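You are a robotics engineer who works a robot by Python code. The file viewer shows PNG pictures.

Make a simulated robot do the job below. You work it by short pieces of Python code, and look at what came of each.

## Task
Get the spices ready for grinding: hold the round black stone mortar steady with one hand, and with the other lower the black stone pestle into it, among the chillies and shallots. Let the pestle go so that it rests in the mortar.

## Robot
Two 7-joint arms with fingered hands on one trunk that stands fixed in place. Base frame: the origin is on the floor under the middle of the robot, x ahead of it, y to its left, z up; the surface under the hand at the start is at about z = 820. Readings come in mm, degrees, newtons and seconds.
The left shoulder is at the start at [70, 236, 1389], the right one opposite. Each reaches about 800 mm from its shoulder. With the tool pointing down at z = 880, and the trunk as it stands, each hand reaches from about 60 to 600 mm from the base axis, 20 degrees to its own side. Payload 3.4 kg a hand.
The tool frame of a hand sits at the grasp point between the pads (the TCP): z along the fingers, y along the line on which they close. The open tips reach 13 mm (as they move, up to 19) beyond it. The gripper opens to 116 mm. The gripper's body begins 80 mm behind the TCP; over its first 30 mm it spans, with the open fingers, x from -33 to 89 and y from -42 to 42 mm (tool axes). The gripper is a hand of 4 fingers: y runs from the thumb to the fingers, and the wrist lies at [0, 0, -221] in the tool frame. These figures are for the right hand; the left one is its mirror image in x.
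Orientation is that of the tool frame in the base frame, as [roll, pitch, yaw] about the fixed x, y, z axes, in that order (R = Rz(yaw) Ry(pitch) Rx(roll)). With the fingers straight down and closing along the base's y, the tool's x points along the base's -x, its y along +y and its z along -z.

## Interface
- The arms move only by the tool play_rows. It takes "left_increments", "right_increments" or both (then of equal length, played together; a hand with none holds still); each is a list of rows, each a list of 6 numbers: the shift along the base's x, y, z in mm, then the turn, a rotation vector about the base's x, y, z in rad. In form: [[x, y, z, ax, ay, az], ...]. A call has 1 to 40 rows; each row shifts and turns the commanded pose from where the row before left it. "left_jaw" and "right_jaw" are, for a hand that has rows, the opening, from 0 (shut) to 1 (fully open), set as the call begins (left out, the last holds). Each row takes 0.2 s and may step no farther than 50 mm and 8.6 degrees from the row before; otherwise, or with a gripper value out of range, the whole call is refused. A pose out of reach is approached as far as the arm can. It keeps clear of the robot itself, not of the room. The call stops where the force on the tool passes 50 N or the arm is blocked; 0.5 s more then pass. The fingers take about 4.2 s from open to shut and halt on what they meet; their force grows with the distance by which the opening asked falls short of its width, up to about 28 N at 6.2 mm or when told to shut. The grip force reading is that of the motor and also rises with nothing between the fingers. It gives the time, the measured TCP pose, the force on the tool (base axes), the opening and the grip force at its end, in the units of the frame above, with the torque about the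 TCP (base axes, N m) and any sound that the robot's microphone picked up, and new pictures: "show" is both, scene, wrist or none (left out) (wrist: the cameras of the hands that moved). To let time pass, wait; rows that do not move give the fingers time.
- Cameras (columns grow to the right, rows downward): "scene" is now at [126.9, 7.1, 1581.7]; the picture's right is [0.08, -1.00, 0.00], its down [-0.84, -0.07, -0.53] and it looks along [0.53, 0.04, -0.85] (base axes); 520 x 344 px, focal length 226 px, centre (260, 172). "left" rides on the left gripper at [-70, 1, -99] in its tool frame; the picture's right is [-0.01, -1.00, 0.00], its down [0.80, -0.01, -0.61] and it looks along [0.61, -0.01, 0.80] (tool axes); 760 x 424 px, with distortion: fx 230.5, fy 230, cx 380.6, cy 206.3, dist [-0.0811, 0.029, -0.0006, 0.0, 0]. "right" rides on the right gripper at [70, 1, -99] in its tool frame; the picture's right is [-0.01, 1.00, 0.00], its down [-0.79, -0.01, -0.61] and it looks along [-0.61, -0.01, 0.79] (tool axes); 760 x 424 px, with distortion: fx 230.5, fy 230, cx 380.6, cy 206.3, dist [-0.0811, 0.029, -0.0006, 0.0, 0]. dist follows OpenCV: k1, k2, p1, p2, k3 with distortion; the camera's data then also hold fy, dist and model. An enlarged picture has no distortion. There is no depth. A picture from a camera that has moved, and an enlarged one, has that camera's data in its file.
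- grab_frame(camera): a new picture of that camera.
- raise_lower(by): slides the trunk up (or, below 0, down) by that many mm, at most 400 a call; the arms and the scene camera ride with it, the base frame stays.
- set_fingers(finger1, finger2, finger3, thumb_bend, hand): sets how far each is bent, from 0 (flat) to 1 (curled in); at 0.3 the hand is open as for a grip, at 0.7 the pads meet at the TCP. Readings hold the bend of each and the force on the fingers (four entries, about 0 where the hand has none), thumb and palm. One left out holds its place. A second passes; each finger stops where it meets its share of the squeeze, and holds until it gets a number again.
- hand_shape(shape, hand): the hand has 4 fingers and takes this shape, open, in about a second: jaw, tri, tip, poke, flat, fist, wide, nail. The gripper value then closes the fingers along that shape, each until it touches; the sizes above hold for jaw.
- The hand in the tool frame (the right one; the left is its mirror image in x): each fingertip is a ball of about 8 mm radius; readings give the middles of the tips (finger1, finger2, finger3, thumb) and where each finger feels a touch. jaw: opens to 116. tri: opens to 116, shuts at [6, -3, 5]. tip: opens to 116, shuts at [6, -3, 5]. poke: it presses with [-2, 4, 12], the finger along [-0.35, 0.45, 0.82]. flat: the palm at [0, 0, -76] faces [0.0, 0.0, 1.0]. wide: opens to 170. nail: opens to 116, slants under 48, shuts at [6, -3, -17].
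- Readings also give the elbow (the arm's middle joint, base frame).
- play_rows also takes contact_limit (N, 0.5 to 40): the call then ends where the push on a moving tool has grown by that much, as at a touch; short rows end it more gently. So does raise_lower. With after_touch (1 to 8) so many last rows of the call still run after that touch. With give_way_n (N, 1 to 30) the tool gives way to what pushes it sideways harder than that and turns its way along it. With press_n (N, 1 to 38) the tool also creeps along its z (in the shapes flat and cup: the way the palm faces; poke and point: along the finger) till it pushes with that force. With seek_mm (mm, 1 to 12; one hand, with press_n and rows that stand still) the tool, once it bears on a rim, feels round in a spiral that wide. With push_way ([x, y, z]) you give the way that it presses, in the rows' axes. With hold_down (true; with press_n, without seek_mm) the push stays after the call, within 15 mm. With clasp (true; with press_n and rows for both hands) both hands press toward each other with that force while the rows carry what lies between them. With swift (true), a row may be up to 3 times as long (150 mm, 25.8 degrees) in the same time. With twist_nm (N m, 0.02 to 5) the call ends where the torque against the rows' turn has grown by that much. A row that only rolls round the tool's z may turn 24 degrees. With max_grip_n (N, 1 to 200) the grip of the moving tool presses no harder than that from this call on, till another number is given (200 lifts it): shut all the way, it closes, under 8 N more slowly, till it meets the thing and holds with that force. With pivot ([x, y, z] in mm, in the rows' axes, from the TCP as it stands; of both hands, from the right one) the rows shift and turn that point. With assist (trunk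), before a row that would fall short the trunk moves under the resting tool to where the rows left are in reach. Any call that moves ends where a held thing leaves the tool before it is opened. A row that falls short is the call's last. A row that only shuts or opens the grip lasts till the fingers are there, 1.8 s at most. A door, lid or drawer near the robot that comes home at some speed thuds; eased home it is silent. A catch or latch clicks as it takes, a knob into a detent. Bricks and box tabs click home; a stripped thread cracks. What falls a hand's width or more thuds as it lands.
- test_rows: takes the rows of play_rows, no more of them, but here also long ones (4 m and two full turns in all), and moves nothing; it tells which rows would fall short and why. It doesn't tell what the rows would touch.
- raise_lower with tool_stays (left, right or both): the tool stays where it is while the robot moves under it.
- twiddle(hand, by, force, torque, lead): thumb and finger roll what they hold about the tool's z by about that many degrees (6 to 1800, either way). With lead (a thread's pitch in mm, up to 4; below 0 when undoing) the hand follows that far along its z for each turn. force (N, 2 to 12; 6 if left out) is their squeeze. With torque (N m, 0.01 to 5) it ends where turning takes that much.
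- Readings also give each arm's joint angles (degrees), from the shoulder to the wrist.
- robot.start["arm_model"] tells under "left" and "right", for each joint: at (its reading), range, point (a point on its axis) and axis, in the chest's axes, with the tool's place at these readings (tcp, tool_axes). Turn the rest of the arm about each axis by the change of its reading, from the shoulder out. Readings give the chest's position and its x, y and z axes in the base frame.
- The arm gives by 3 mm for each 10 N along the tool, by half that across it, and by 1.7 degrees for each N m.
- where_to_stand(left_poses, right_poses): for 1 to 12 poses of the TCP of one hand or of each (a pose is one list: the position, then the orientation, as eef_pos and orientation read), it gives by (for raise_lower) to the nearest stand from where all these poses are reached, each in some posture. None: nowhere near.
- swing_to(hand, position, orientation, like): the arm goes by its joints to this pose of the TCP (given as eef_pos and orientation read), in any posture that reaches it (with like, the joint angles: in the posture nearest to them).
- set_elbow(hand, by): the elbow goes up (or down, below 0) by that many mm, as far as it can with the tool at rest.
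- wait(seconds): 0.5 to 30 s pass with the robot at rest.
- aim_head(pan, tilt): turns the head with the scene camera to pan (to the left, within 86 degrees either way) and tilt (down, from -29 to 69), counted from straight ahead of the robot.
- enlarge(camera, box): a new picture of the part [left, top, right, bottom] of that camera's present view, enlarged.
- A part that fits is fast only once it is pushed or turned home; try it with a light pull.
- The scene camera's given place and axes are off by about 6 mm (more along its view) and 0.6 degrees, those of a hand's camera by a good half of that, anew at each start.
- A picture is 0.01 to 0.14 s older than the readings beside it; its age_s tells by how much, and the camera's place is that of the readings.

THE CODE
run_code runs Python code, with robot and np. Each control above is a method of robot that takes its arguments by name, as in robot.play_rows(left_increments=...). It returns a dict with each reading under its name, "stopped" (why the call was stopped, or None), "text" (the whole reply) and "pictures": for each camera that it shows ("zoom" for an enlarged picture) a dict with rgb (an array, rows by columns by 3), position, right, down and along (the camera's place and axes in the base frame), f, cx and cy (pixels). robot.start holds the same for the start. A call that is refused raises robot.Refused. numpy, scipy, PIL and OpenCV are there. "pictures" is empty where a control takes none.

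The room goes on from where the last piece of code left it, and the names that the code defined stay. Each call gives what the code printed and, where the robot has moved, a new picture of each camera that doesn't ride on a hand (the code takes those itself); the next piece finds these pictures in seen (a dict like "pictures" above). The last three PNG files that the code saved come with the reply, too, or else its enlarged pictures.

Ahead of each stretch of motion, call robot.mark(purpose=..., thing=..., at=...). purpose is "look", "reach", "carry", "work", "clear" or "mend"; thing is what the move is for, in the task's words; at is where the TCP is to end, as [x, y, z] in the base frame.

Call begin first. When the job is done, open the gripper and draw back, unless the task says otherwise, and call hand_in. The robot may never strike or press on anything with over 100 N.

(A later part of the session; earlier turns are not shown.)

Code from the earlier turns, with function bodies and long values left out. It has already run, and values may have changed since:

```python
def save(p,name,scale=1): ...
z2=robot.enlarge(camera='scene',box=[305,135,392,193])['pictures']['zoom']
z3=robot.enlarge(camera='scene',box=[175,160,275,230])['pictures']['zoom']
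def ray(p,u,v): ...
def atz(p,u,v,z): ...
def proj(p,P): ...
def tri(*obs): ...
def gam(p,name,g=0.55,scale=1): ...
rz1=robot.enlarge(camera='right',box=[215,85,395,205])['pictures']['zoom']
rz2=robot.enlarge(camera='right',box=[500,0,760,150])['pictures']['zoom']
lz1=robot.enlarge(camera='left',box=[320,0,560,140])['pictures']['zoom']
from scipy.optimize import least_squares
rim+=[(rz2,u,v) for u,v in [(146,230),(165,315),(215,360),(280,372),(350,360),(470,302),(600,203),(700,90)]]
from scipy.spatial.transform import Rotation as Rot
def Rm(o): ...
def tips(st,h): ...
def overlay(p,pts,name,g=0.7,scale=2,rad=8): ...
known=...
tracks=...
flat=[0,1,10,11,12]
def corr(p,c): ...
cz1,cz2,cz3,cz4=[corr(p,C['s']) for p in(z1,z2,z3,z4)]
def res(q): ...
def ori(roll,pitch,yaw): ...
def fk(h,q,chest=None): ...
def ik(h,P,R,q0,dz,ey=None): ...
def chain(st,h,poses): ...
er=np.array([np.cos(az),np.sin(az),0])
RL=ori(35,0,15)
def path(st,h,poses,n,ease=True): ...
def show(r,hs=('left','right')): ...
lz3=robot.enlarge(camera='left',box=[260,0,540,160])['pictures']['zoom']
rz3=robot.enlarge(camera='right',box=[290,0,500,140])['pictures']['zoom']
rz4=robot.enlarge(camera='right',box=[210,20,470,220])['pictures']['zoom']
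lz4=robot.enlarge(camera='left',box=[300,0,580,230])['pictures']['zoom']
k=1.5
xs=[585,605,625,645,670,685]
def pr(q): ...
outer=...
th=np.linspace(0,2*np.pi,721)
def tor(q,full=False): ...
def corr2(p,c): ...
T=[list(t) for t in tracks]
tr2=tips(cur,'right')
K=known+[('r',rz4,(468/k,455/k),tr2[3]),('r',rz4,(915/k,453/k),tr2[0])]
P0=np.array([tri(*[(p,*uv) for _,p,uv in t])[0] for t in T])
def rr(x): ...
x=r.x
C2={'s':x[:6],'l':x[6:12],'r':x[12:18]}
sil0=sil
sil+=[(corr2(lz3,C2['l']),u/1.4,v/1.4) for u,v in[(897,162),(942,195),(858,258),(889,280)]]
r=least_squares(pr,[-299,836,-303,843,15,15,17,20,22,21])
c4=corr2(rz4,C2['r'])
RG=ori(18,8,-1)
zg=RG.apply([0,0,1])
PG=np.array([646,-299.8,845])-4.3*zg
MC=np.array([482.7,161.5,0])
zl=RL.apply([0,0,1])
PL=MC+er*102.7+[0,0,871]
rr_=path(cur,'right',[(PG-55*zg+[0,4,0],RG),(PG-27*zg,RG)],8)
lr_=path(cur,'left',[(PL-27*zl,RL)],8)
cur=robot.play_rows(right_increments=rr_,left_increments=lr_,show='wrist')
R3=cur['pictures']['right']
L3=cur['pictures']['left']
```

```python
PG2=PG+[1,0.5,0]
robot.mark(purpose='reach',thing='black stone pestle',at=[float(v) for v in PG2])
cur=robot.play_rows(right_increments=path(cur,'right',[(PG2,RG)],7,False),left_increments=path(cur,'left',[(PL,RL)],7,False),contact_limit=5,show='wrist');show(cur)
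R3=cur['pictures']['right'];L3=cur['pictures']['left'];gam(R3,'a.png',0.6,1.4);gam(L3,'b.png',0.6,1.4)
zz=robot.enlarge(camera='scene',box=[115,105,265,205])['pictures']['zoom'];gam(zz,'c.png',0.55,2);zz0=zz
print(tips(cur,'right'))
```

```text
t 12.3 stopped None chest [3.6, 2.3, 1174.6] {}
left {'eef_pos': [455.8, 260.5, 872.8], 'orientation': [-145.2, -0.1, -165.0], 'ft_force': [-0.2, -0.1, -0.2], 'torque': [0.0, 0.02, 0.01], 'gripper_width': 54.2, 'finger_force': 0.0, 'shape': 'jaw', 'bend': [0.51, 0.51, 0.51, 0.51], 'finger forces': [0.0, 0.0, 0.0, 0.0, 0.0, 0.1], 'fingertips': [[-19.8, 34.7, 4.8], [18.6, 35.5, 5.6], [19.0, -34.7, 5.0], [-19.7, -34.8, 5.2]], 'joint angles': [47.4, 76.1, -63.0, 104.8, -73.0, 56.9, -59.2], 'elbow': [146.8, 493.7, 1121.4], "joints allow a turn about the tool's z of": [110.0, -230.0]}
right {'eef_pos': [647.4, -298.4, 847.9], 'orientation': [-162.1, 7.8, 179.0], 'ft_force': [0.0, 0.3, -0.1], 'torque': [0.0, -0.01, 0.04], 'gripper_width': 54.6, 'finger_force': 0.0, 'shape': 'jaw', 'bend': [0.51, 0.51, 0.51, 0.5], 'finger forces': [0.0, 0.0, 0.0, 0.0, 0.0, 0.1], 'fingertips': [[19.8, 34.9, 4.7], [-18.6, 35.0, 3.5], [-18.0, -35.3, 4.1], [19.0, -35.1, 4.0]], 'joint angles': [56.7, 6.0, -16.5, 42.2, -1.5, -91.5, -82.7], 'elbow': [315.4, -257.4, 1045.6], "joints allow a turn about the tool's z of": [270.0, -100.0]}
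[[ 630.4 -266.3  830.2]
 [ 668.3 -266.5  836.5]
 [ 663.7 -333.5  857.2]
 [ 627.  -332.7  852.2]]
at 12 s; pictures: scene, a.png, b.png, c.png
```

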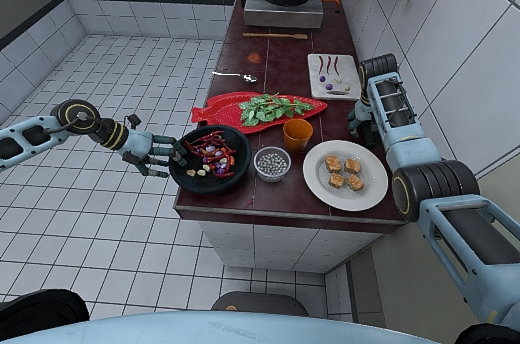

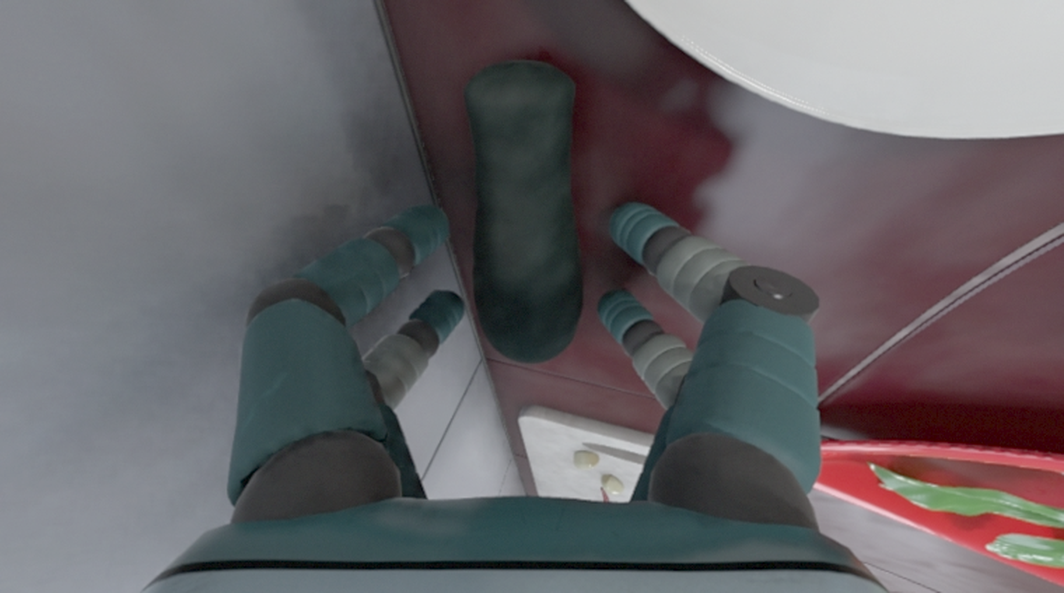

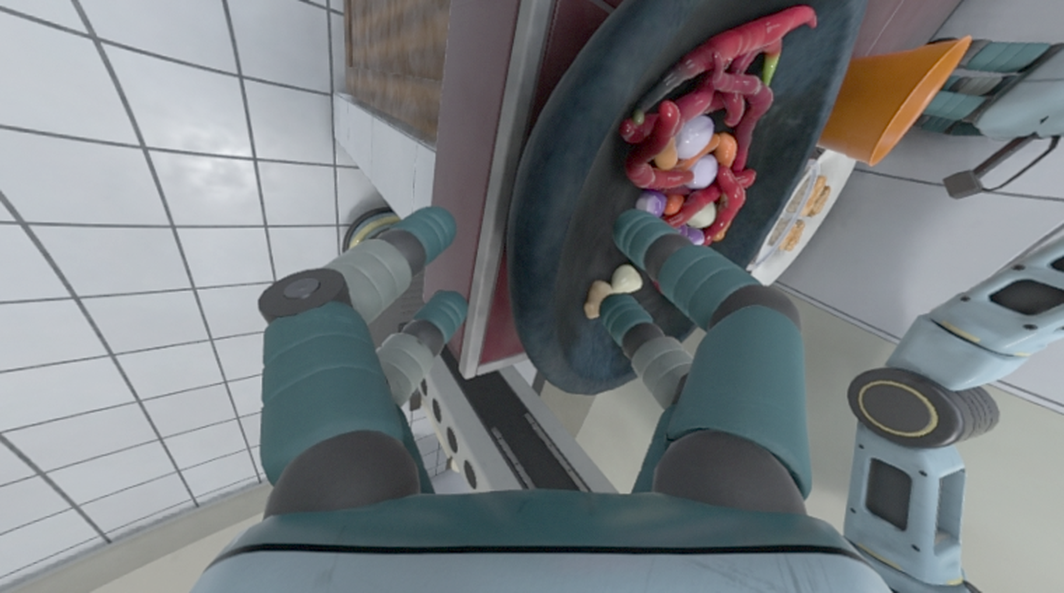

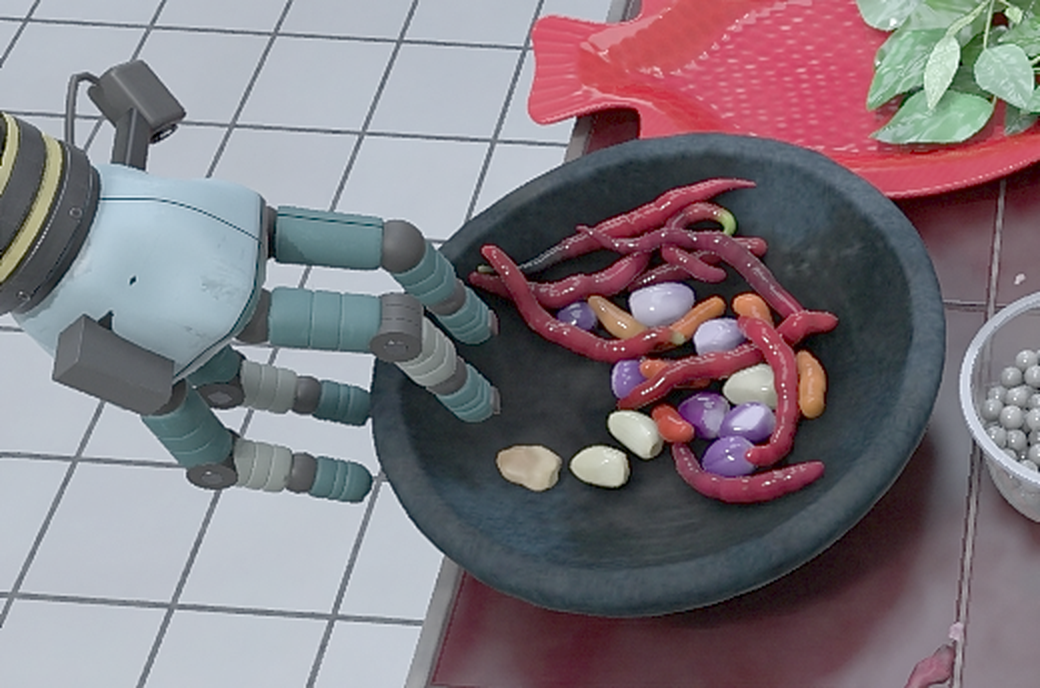

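```python
Z=[[0.]*6]
robot.mark(purpose='work',thing='round black stone mortar (hold it steady)',at=[float(v) for v in PL])
cur=robot.play_rows(left_increments=Z,left_jaw=0,max_grip_n=12);show(cur,['left'])
robot.mark(purpose='reach',thing='black stone pestle',at=[float(v) for v in PG2])
cur=robot.play_rows(right_increments=Z,right_jaw=0,max_grip_n=22,show='wrist');show(cur)
R3=cur['pictures']['right'];L3=robot.grab_frame(camera='left')['pictures']['left'];gam(R3,'a.png',0.6,1.4);gam(L3,'b.png',0.6,1.4)
zz=robot.enlarge(camera='scene',box=[115,105,265,205])['pictures']['zoom'];gam(zz,'c.png',0.55,2)
```

```text
t 14.7 stopped None chest [3.2, 0.4, 1174.2] {}
left {'eef_pos': [455.3, 260.6, 871.8], 'orientation': [-145.0, -0.2, -165.1], 'ft_force': [0.2, -2.7, -0.3], 'mean force': [0.2, -0.15, 0.34], 'torque': [-0.05, 0.06, 0.01], 'gripper_width': 18.6, 'finger_force': 12.7, 'shape': 'jaw', 'bend': [0.66, 0.66, 0.64, 0.62], 'finger forces': [10.2, 10.6, 11.9, 0.0, 9.1, 0.0], 'fingertips': [[-18.4, 12.2, 5.0], [19.4, 14.5, 5.3], [18.6, -18.0, 5.0], [-18.9, -18.1, 4.3]], 'touch': [[-17.9, 7.6, 5.2], [17.8, 8.6, 5.2], [19.2, -11.8, 5.7], [-18.5, -13.2, 5.7]], 'joint angles': [47.4, 76.1, -63.0, 104.8, -72.9, 57.0, -59.3], 'elbow': [144.9, 491.9, 1122.1], "joints allow a turn about the tool's z of": [110.0, -230.0]}
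t 16.6 stopped None chest [3.0, 0.5, 1174.2] {}
left {'eef_pos': [455.3, 260.6, 871.8], 'orientation': [-145.0, -0.2, -165.1], 'ft_force': [-0.1, -2.1, 0.5], 'mean force': [0.02, -1.58, -0.07], 'torque': [-0.08, 0.05, 0.01], 'gripper_width': 18.6, 'finger_force': 12.2, 'shape': 'jaw', 'bend': [0.66, 0.66, 0.64, 0.62], 'finger forces': [9.8, 10.5, 11.9, 0.1, 9.1, 0.0], 'fingertips': [[-18.4, 12.2, 5.0], [19.4, 14.5, 5.3], [18.6, -18.0, 5.0], [-18.9, -18.1, 4.3]], 'touch': [[-17.9, 7.9, 5.0], [18.3, 9.2, 5.1], [19.5, -12.7, 5.5], [-19.5, -12.5, 5.9]], 'joint angles': [47.4, 76.0, -63.0, 104.7, -72.9, 57.0, -59.3], 'elbow': [144.9, 491.9, 1122.1]}
right {'eef_pos': [647.3, -298.7, 848.3], 'orientation': [-162.1, 7.9, 179.2], 'ft_force': [0.8, -0.2, 1.3], 'mean force': [0.04, -0.14, 0.66], 'torque': [0.01, -0.04, 0.01], 'gripper_width': 32.8, 'finger_force': 21.7, 'shape': 'jaw', 'bend': [0.62, 0.57, 0.58, 0.59], 'finger forces': [19.0, 17.2, 17.5, 0.0, 18.3, 0.1], 'fingertips': [[19.1, 19.8, 3.4], [-18.9, 26.1, 4.0], [-19.9, -25.9, 4.0], [18.8, -20.9, 4.6]], 'touch': [[18.0, 16.0, 5.9], [-17.6, 21.5, 7.2], [-17.9, -20.7, 6.5], [17.7, -16.2, 5.0]], 'joint angles': [56.6, 6.1, -16.5, 42.5, -1.5, -91.6, -82.7], 'elbow': [315.4, -257.4, 1045.6], "joints allow a turn about the tool's z of": [270.0, -100.0]}
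at 17 s; pictures: scene, a.png, b.png, c.png
```

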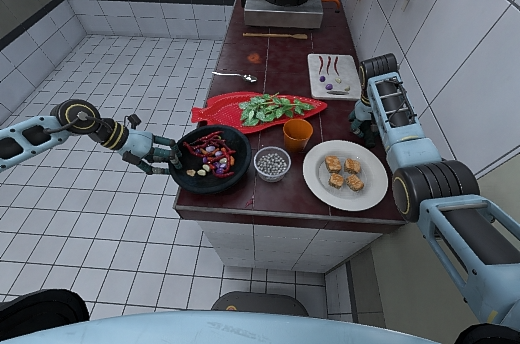

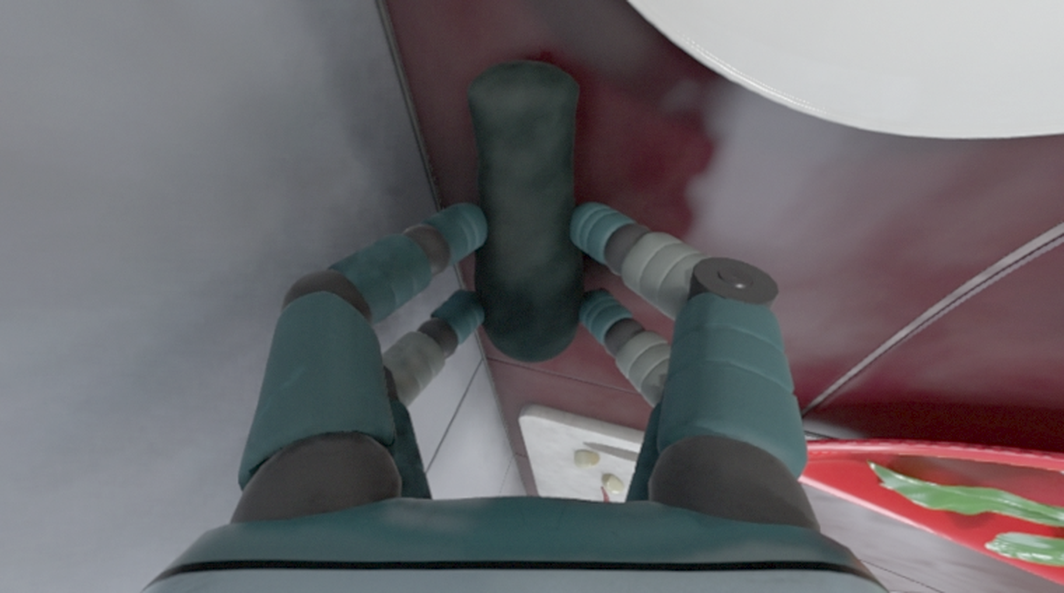

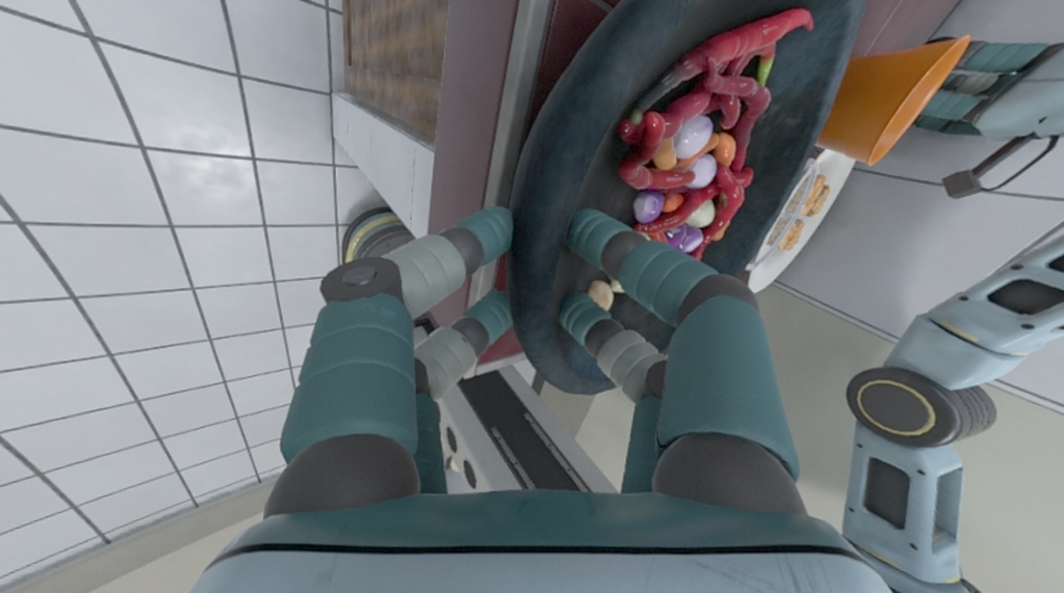

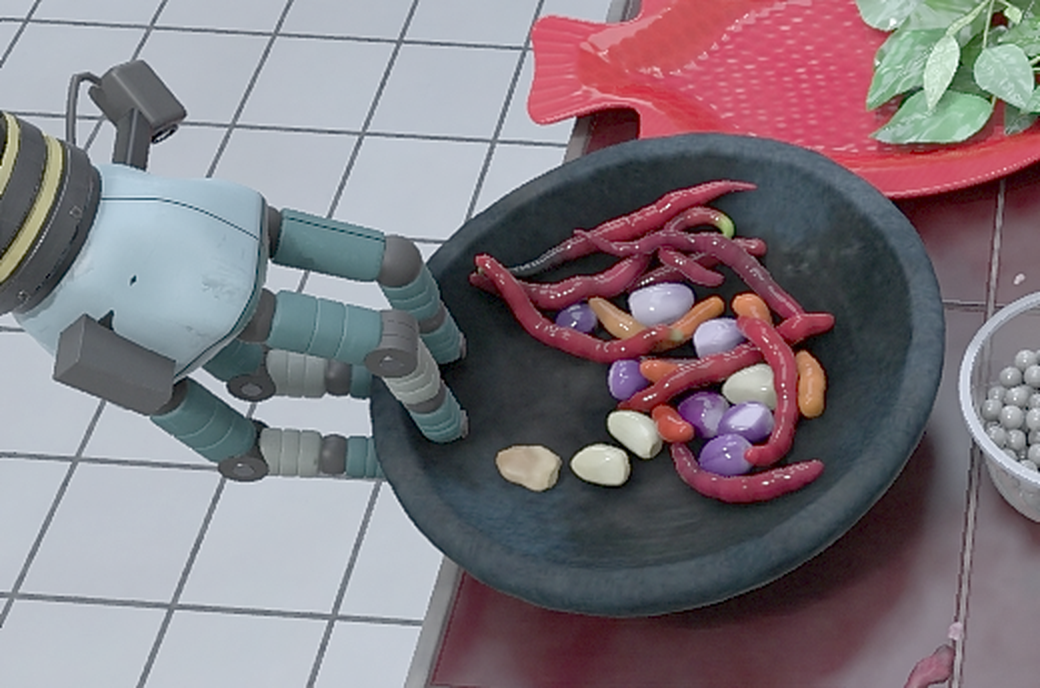

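```python
for PP,RP in [([472,162,880],ori(0,6,65)),([472,162,872],ori(0,6,65)),([475,160,872],ori(-5,7,65)),([475,160,865],ori(-5,7,65))]:
    way=[([637,-272,910],ori(17,8,0)),([615,-160,952],ori(10,10,15)),([560,20,957],ori(2,9,42)),([PP[0],PP[1],935],RP)]
    rows=path(cur,'right',way,24)+[[0,0,(PP[2]-935)/6,0,0,0]]*6
    print(np.abs(np.array(rows)).max(0),robot.test_rows(right_increments=rows)['text'])
q=cur['right_joint angles']
for p_,r_ in way+[(PP,RP)]:
    o=ik('right',p_,r_,q,-215);q=o[0];print(*o)
```

```text
[12.6 30.  16.2  0.   0.   0.1] every row is in reach
right fingertips at the last pose, as now bent (base frame): [[446.0, 154.0, 873.0], [457.0, 190.0, 877.0], [504.0, 168.0, 877.0], [484.0, 136.0, 873.0]]
[12.6 30.  16.2  0.   0.   0.1] every row is in reach
right fingertips at the last pose, as now bent (base frame): [[446.0, 154.0, 865.0], [457.0, 190.0, 869.0], [504.0, 168.0, 869.0], [484.0, 136.0, 865.0]]
[12.3 29.9 16.1  0.   0.   0.1] every row is in reach
right fingertips at the last pose, as now bent (base frame): [[448.0, 151.0, 867.0], [459.0, 188.0, 872.0], [506.0, 167.0, 867.0], [487.0, 134.0, 863.0]]
[12.3 29.9 16.1  0.   0.   0.1] every row is in reach
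right fingertips at the last pose, as now bent (base frame): [[448.0, 151.0, 859.0], [459.0, 188.0, 865.0], [506.0, 167.0, 860.0], [487.0, 134.0, 856.0]]
[  56.4    5.6  -16.5   55.5   -1.  -104.2  -83.4] 0.00010003764407691988 [ 311.8 -255.8 1045.9] [ 603.4 -208.7 1121.4]
[  53.7   -1.   -18.4   70.1    4.8 -111.9  -88.7] 7.556679973159995e-05 [ 305.6 -223.5 1034.3] [ 564.3 -134.1 1168.5]
[  54.4  -16.4  -25.    66.5   12.3 -111.9  -97.8] 3.884058647547522e-05 [ 295.  -148.6 1044.5] [ 525.     1.1 1177.3]
[  64.7  -23.   -50.    50.6   43.9 -101.1  -97.7] 0.0006665551217253042 [ 297.1 -110.3 1086.9] [ 477.   126.1 1155.7]
[  58.8  -22.6  -53.7   46.3   41.6  -92.8 -100.3] 3.6717907557223134e-05 [ 286.6 -110.9 1062.7] [ 477.   126.1 1085.7]
at 17 s; pictures: scene
```

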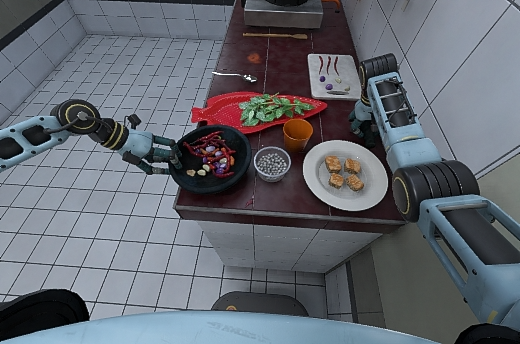

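```python
PP=np.array([473,161,880.]);RP=ori(0,6,70)
way=[([637,-272,910],ori(17,8,0)),([615,-160,953],ori(10,10,15)),([560,20,957],ori(2,9,44)),([PP[0],PP[1],932],RP)]
robot.mark(purpose='carry',thing='black stone pestle',at=[473,161,888])
cur=robot.play_rows(right_increments=path(cur,'right',way,26),show='wrist');show(cur)
R4=cur['pictures']['right'];L4=robot.grab_frame(camera='left')['pictures']['left'];gam(R4,'a.png',0.6,1.4);gam(L4,'b.png',0.6,1.4)
zz=robot.enlarge(camera='scene',box=[135,95,285,205])['pictures']['zoom'];gam(zz,'c.png',0.55,2)
```

```text
t 17.8 stopped stopped in row 4 (right hand): the held thing left the tool; the commanded pose is now the measured one chest [3.1, 0.4, 1174.2] {}
left {'eef_pos': [455.3, 260.7, 871.9], 'orientation': [-145.0, -0.2, -165.1], 'ft_force': [0.1, -1.9, -0.7], 'torque': [-0.1, 0.0, -0.03], 'gripper_width': 18.6, 'finger_force': 12.0, 'shape': 'jaw', 'bend': [0.66, 0.66, 0.64, 0.62], 'finger forces': [9.9, 10.6, 11.7, 0.1, 9.3, 0.0], 'fingertips': [[-18.4, 12.2, 5.0], [19.4, 14.5, 5.3], [18.6, -18.0, 5.0], [-18.2, -17.6, 4.0]], 'touch': [[-18.6, 8.8, 4.7], [17.8, 9.5, 5.0], [18.7, -12.7, 6.0], [-18.7, -13.3, 4.8]], 'joint angles': [47.4, 76.1, -63.0, 104.8, -72.9, 56.9, -59.3], 'elbow': [144.9, 491.9, 1122.1]}
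right {'eef_pos': [640.9, -285.7, 891.7], 'orientation': [-162.5, 7.8, 179.5], 'ft_force': [0.3, 0.3, 1.2], 'torque': [0.03, -0.02, -0.02], 'gripper_width': 4.4, 'finger_force': 0.1, 'shape': 'jaw', 'bend': [0.7, 0.69, 0.68, 0.68], 'finger forces': [0.0, 0.1, 0.1, 0.0, 0.0, 0.1], 'fingertips': [[18.3, 6.7, 4.5], [-18.5, 10.5, 3.7], [-18.6, -10.6, 4.8], [19.5, -10.3, 4.9]], 'joint angles': [56.3, 6.4, -16.4, 51.9, -1.0, -100.4, -83.4], 'elbow': [312.9, -259.5, 1044.6], "joints allow a turn about the tool's z of": [270.0, -100.0]}
at 18 s; pictures: scene, a.png, b.png, c.png
```

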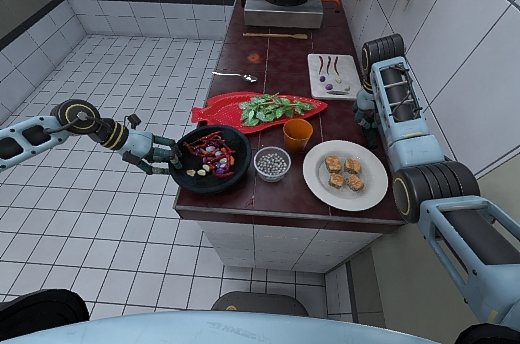

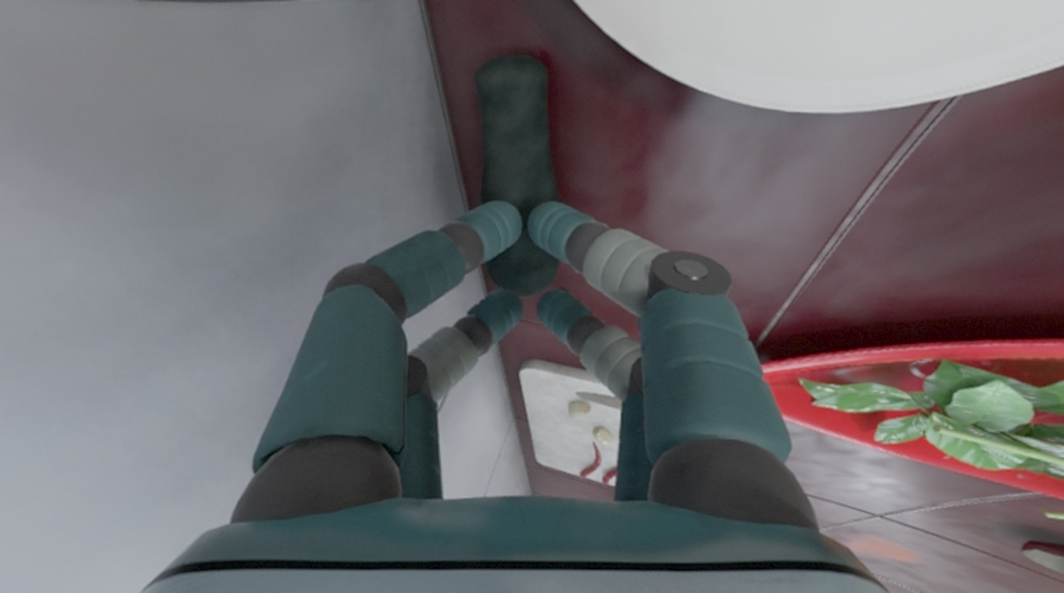

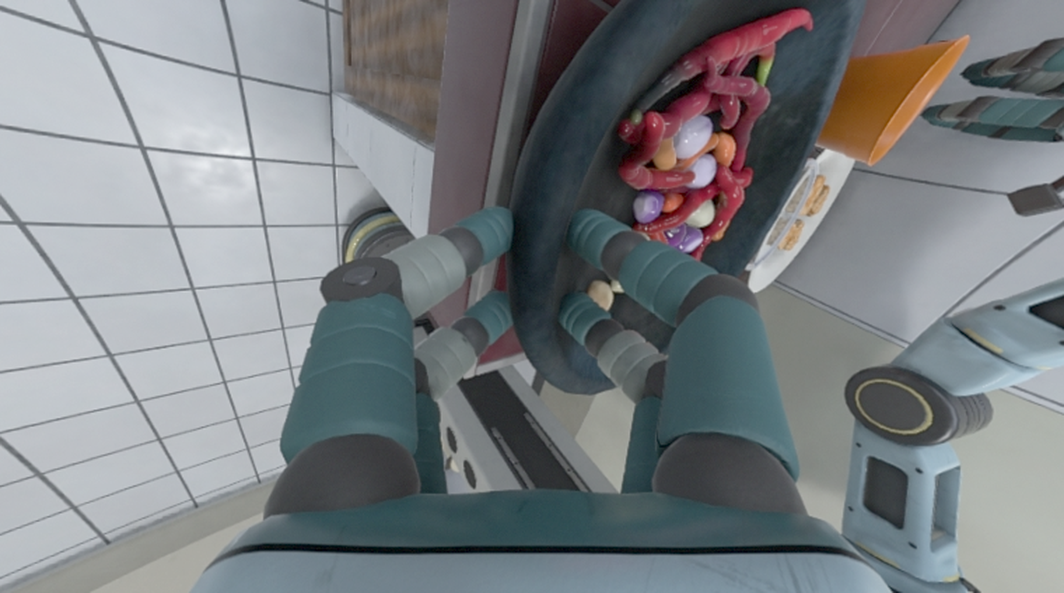

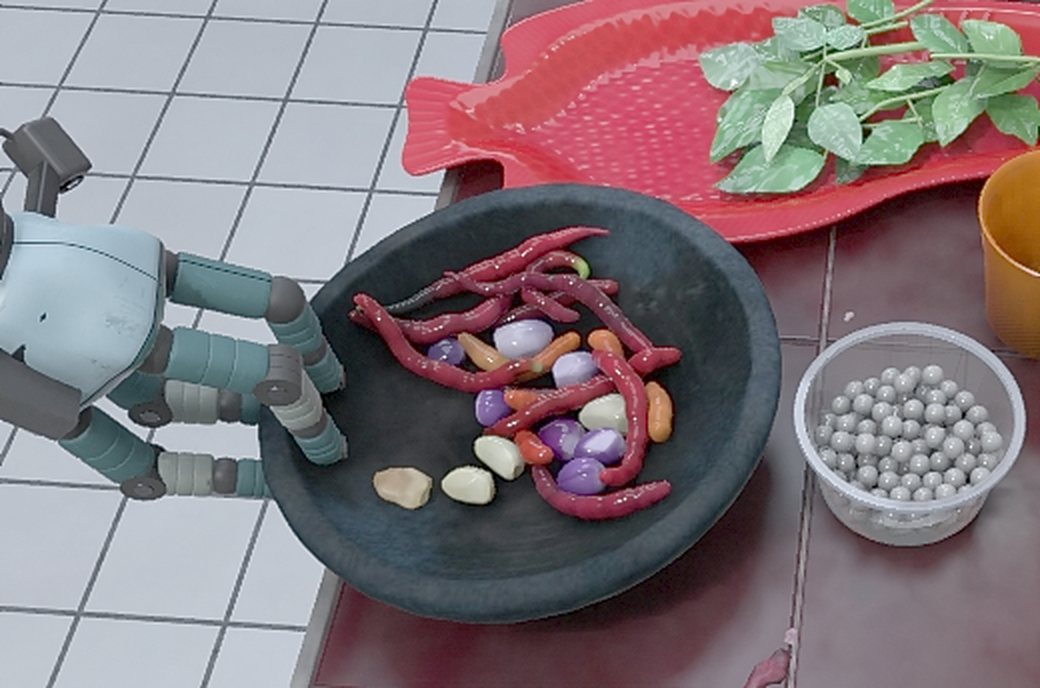

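```python
rz5=robot.enlarge(camera='right',box=[250,10,510,230])['pictures']['zoom'];gam(rz5,'a.png',0.5,1.5)
def tool_ray(p,stt,u,v,xplane):
    o,d=ray(corr2(p,C2['r']),u,v);Ri=Rm(stt['right_orientation']).inv();o=Ri.apply(o-stt['right_eef_pos']);d=Ri.apply(d);return o+d*(xplane-o[0])/d[0]
print('hub 116',tool_ray(R4,cur,893/1.6,333/1.6,28),'54',tool_ray(R4,cur,772/1.4,290/1.4,28),'33',tool_ray(R4,cur,735/1.4,280/1.4,28),'4',tool_ray(R4,cur,690/1.4,272/1.4,28))
print('finger1 knuckle outer at 54',tool_ray(R4,cur,819/1.4,301/1.4,28))
for uv in [(248,312),(290,280),(335,315),(240,370),(228,480)]: print('thumb',uv,tool_ray(R4,cur,uv[0]/1.4,uv[1]/1.4,19))
zs=robot.enlarge(camera='scene',box=[330,70,420,160])['pictures']['zoom'];gam(zs,'b.png',0.55,2)
```

```text
hub 116 [ 28.   54.2 -44. ] 54 [ 28.   52.4 -43.5] 33 [ 28.   46.2 -39.8] 4 [ 28.   37.2 -36.7]
finger1 knuckle outer at 54 [ 28.   60.2 -47.2]
thumb (248, 312) [ 19.  -66.6 -39.7]
thumb (290, 280) [ 19.  -64.2 -26.4]
thumb (335, 315) [ 19.  -44.1 -40.7]
thumb (240, 370) [ 19.  -55.5 -57.1]
thumb (228, 480) [ 19.  -42.3 -76.9]
at 18 s; pictures: a.png, b.png
```

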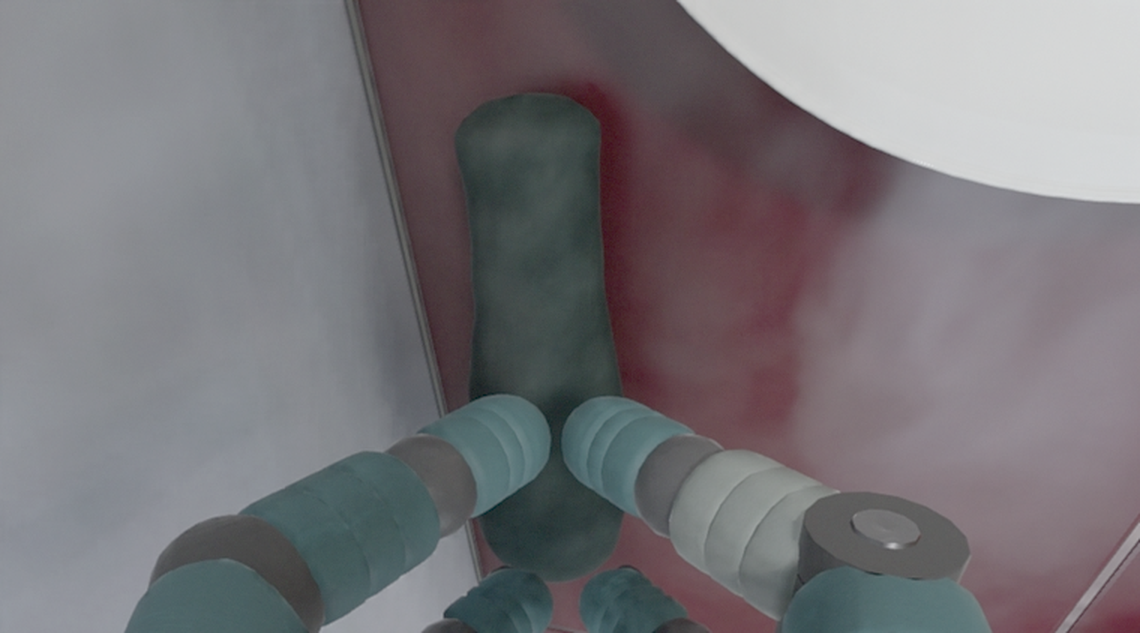

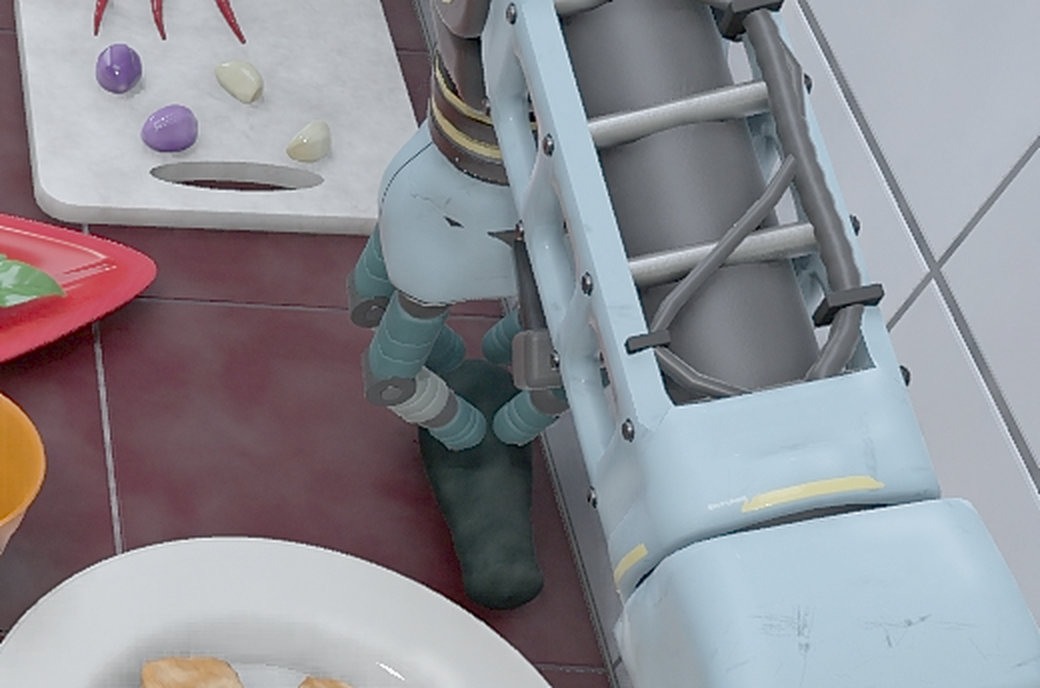

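```python
c5=corr2(rz5,C2['r'])
for uv,z_ in [((456,140),834),((601,130),834),((471,300),837),((606,300),837),((481,520),840),((623,520),840),((530,93),834),((555,581),846)]: print(uv,atz(c5,uv[0]/k,uv[1]/k,z_))
print('wall',atz(c5,345/k,0,821),atz(c5,438/k,410/k,821))
print('plate',[atz(c5,u/k,v/k,845) for u,v in[(678,0),(760,85),(900,160)]])
RG3=ori(4,5,-1)
way=[([645,-297.5,851],ori(18,7,-1)),([646,-292,844],ori(11,6,-1)),([646,-285.5,841],RG3)]
print(robot.test_rows(right_increments=path(cur,'right',way,16,False)+[[0,0,-8,0,0,0]])['text'])
print(*ik('right',[646,-285.5,836],RG3,cur['right_joint angles'],-215))
```

```text
(456, 140) [ 587.9 -323.4  834. ]
(601, 130) [ 586.2 -292.7  834. ]
(471, 300) [ 619.2 -324.4  837. ]
(606, 300) [ 617.  -291.4  837. ]
(481, 520) [ 686.1 -331.9  840. ]
(623, 520) [ 677.1 -286.6  840. ]
(530, 93) [ 580.4 -306.4  834. ]
(555, 581) [ 700.9 -306.7  846. ]
wall [ 566.3 -350.1  821. ] [ 660.9 -350.3  821. ]
plate [array([ 567.8, -277.1,  845. ]), array([ 578.4, -263.4,  845. ]), array([ 588.4, -240.1,  845. ])]
every row is in reach
right fingertips at the last pose, as now bent (base frame): [[627.0, -278.0, 827.0], [665.0, -276.0, 830.0], [665.0, -297.0, 831.0], [627.0, -295.0, 827.0]]
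[ 59.5   6.7  -9.2  35.9   7.3 -89.9 -89.1] 0.00022298018682342312 [ 318.1 -264.8 1060.4] [ 622.9 -271.2 1057.8]
at 18 s; pictures: scene
```

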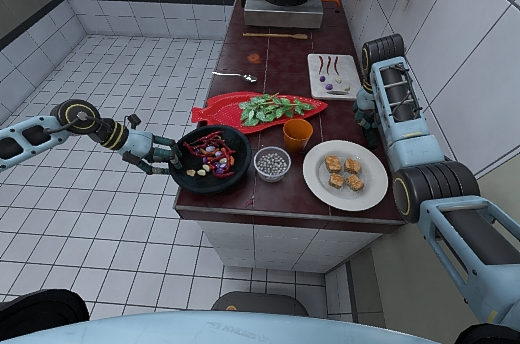

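```python
robot.mark(purpose='mend',thing='black stone pestle',at=[647,-285,839])
cur=robot.play_rows(right_increments=path(cur,'right',[([646,-290,878],ori(13,6,-1))],12),right_jaw=0.69,show='wrist');show(cur,['right'])
print(tips(cur,'right'))
R5=cur['pictures']['right'];gam(R5,'a.png',0.55,1.4)
```

```text
t 20.7 stopped None chest [3.2, 0.4, 1174.2] {}
right {'eef_pos': [646.1, -291.0, 877.8], 'orientation': [-167.0, 6.1, 178.9], 'ft_force': [-0.5, 0.3, -0.3], 'torque': [0.03, 0.0, 0.04], 'gripper_width': 79.5, 'finger_force': 0.0, 'shape': 'jaw', 'bend': [0.42, 0.43, 0.43, 0.43], 'finger forces': [0.0, 0.0, 0.1, 0.0, 0.1, 0.0], 'fingertips': [[19.3, 47.6, 5.3], [-19.4, 47.8, 5.3], [-18.8, -48.1, 3.4], [19.0, -48.3, 3.9]], 'joint angles': [59.3, 6.4, -13.9, 44.2, 1.9, -97.0, -85.4], 'elbow': [317.1, -261.7, 1059.8], "joints allow a turn about the tool's z of": [270.0, -90.0]}
[[ 629.5 -245.5  860. ]
 [ 667.9 -246.   864. ]
 [ 663.1 -339.   887.3]
 [ 625.5 -338.6  882.8]]
at 21 s; pictures: scene, a.png
```

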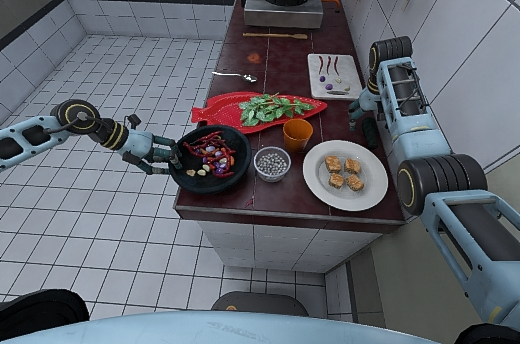

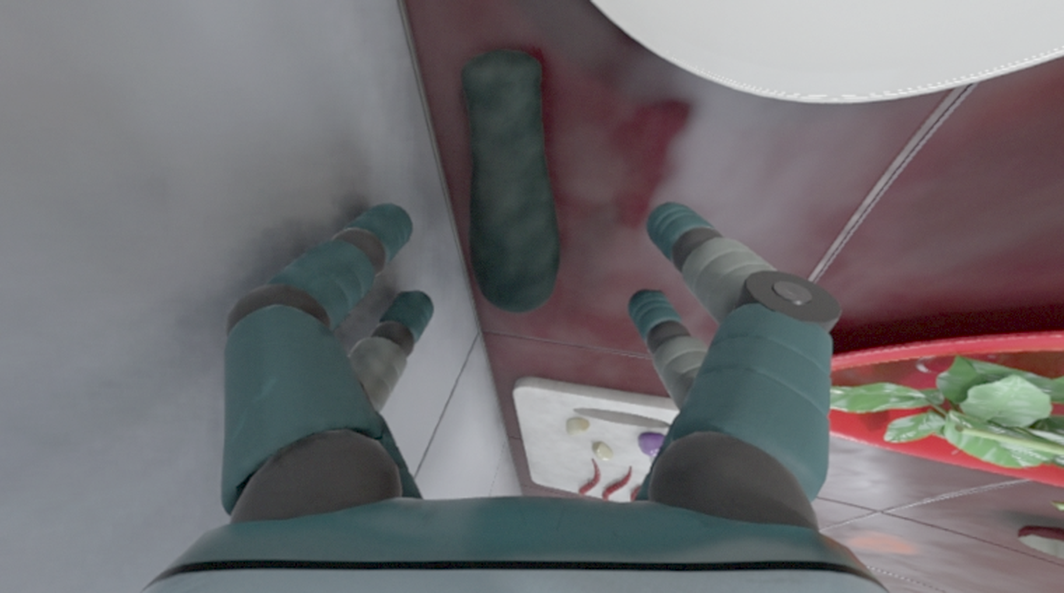

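```python
RG3=ori(4,5,-1)
way=[([646.5,-290.3,849],ori(13,6,-1)),([647,-286.2,844.5],ori(9,5.5,-1)),([647,-281.8,839.7],RG3)]
cur=robot.play_rows(right_increments=path(cur,'right',way,13,False),contact_limit=6,show='wrist');show(cur,['right'])
print(tips(cur,'right'))
R5=cur['pictures']['right'];gam(R5,'a.png',0.55,1.4)
zs=robot.enlarge(camera='scene',box=[330,80,420,160])['pictures']['zoom'];gam(zs,'b.png',0.55,2)
```

```text
t 23.8 stopped None chest [3.2, 0.2, 1174.2] {}
right {'eef_pos': [646.6, -281.4, 840.3], 'orientation': [-175.6, 4.9, 178.9], 'ft_force': [0.2, -1.0, 0.2], 'torque': [0.01, -0.01, 0.04], 'gripper_width': 79.9, 'finger_force': 0.1, 'shape': 'jaw', 'bend': [0.42, 0.43, 0.42, 0.43], 'finger forces': [0.0, 0.0, 0.3, 0.1, 0.1, 0.1], 'fingertips': [[19.3, 47.6, 5.3], [-19.4, 47.8, 5.3], [-19.8, -48.2, 5.6], [19.2, -49.0, 4.4]], 'touch': [None, None, [-18.0, -39.7, 4.4], None], 'joint angles': [60.2, 6.3, -9.7, 35.6, 7.2, -90.2, -88.4], 'elbow': [320.5, -260.7, 1062.3], "joints allow a turn about the tool's z of": [270.0, -90.0]}
[[ 629.  -234.   829.7]
 [ 667.6 -234.5  833. ]
 [ 665.6 -330.3  840.1]
 [ 626.6 -330.2  838. ]]
at 24 s; pictures: scene, a.png, b.png
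```

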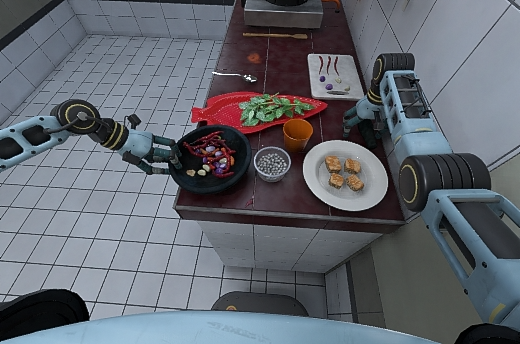

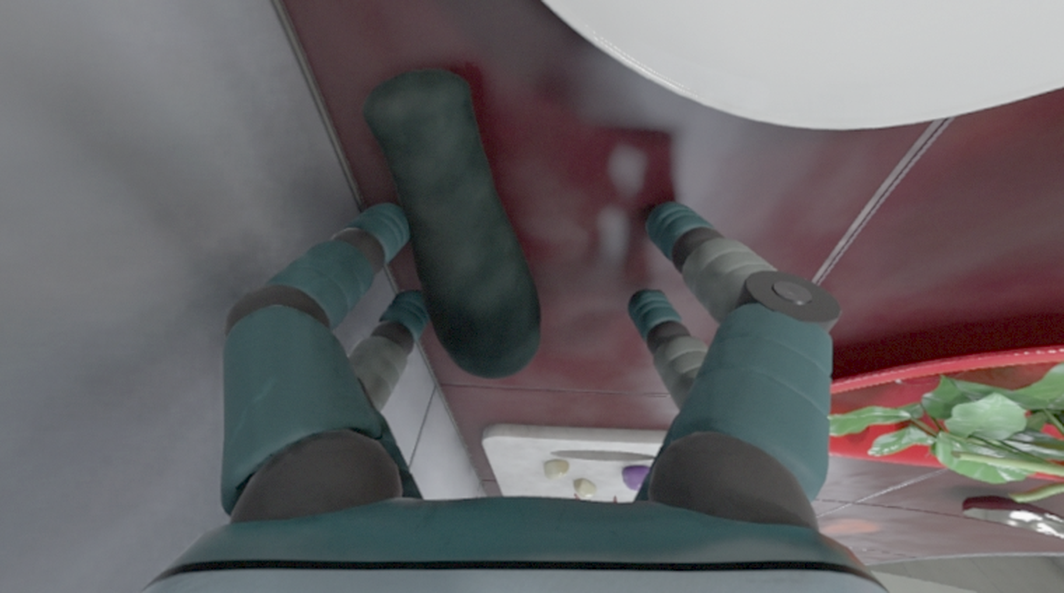

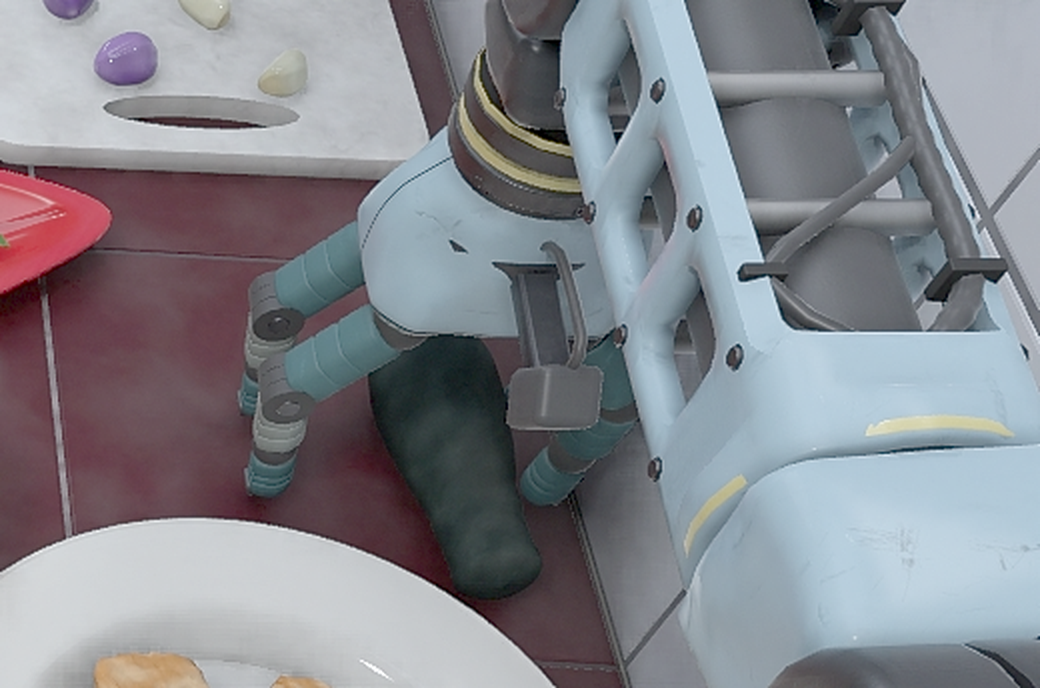

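```python
RG4=ori(1.5,4.5,1)
cur=robot.play_rows(right_increments=path(cur,'right',[([647,-282.5,836.5],RG4)],7,False),right_jaw=0.45,contact_limit=6);show(cur,['right']);print(tips(cur,'right'))
cur=robot.play_rows(right_increments=Z,right_jaw=0,max_grip_n=18,show='wrist');show(cur,['right']);print(tips(cur,'right'))
R5=cur['pictures']['right'];gam(R5,'a.png',0.55,1.4)
zs=robot.enlarge(camera='scene',box=[330,80,420,160])['pictures']['zoom'];gam(zs,'b.png',0.55,2)
```

```text
t 26.3 stopped stopped in row 7 (right hand): the held thing left the tool; the commanded pose is now the measured one chest [3.3, 0.3, 1174.2] {}
right {'eef_pos': [647.6, -281.8, 835.5], 'orientation': [-178.9, 4.5, -179.1], 'ft_force': [-0.1, 1.3, -0.6], 'torque': [-0.05, 0.0, 0.0], 'gripper_width': 51.4, 'finger_force': 0.1, 'shape': 'jaw', 'bend': [0.52, 0.52, 0.52, 0.52], 'finger forces': [0.0, 0.0, 0.0, 0.1, 0.1, 0.1], 'fingertips': [[19.6, 34.0, 5.1], [-19.1, 34.6, 5.0], [-18.9, -33.9, 5.1], [19.1, -34.3, 5.4]], 'joint angles': [61.6, 6.9, -8.2, 32.0, 9.6, -88.6, -92.4], 'elbow': [321.2, -263.0, 1070.8], "joints allow a turn about the tool's z of": [270.0, -80.0]}
[[ 628.  -248.2  828.2]
 [ 666.5 -247.   831.4]
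 [ 667.3 -315.5  832.5]
 [ 629.5 -316.5  829.3]]
t 29.1 stopped None chest [3.7, 0.2, 1174.2] {}
right {'eef_pos': [646.1, -281.2, 835.7], 'orientation': [-178.9, 4.5, -179.1], 'ft_force': [-0.2, 0.0, -1.1], 'mean force': [-0.11, 0.09, 0.18], 'torque': [0.03, -0.02, 0.02], 'gripper_width': 34.2, 'finger_force': 17.8, 'shape': 'jaw', 'bend': [0.63, 0.58, 0.58, 0.57], 'finger forces': [15.2, 16.0, 14.6, 0.0, 14.9, 0.0], 'fingertips': [[18.9, 18.0, 4.2], [-18.5, 25.0, 4.1], [-19.3, -25.7, 4.1], [18.9, -23.0, 3.0]], 'touch': [[16.9, 12.5, 2.8], [-18.1, 20.1, 3.9], [-18.0, -20.8, 0.3], [18.0, -18.9, 2.3]], 'joint angles': [61.0, 7.0, -8.1, 33.1, 9.6, -89.1, -92.3], 'elbow': [322.2, -265.9, 1068.1], "joints allow a turn about the tool's z of": [270.0, -80.0]}
[[ 627.3 -263.6  829.7]
 [ 664.5 -256.   832.6]
 [ 666.  -306.7  833.6]
 [ 627.8 -304.5  831.7]]
at 29 s; pictures: scene, a.png, b.png
```

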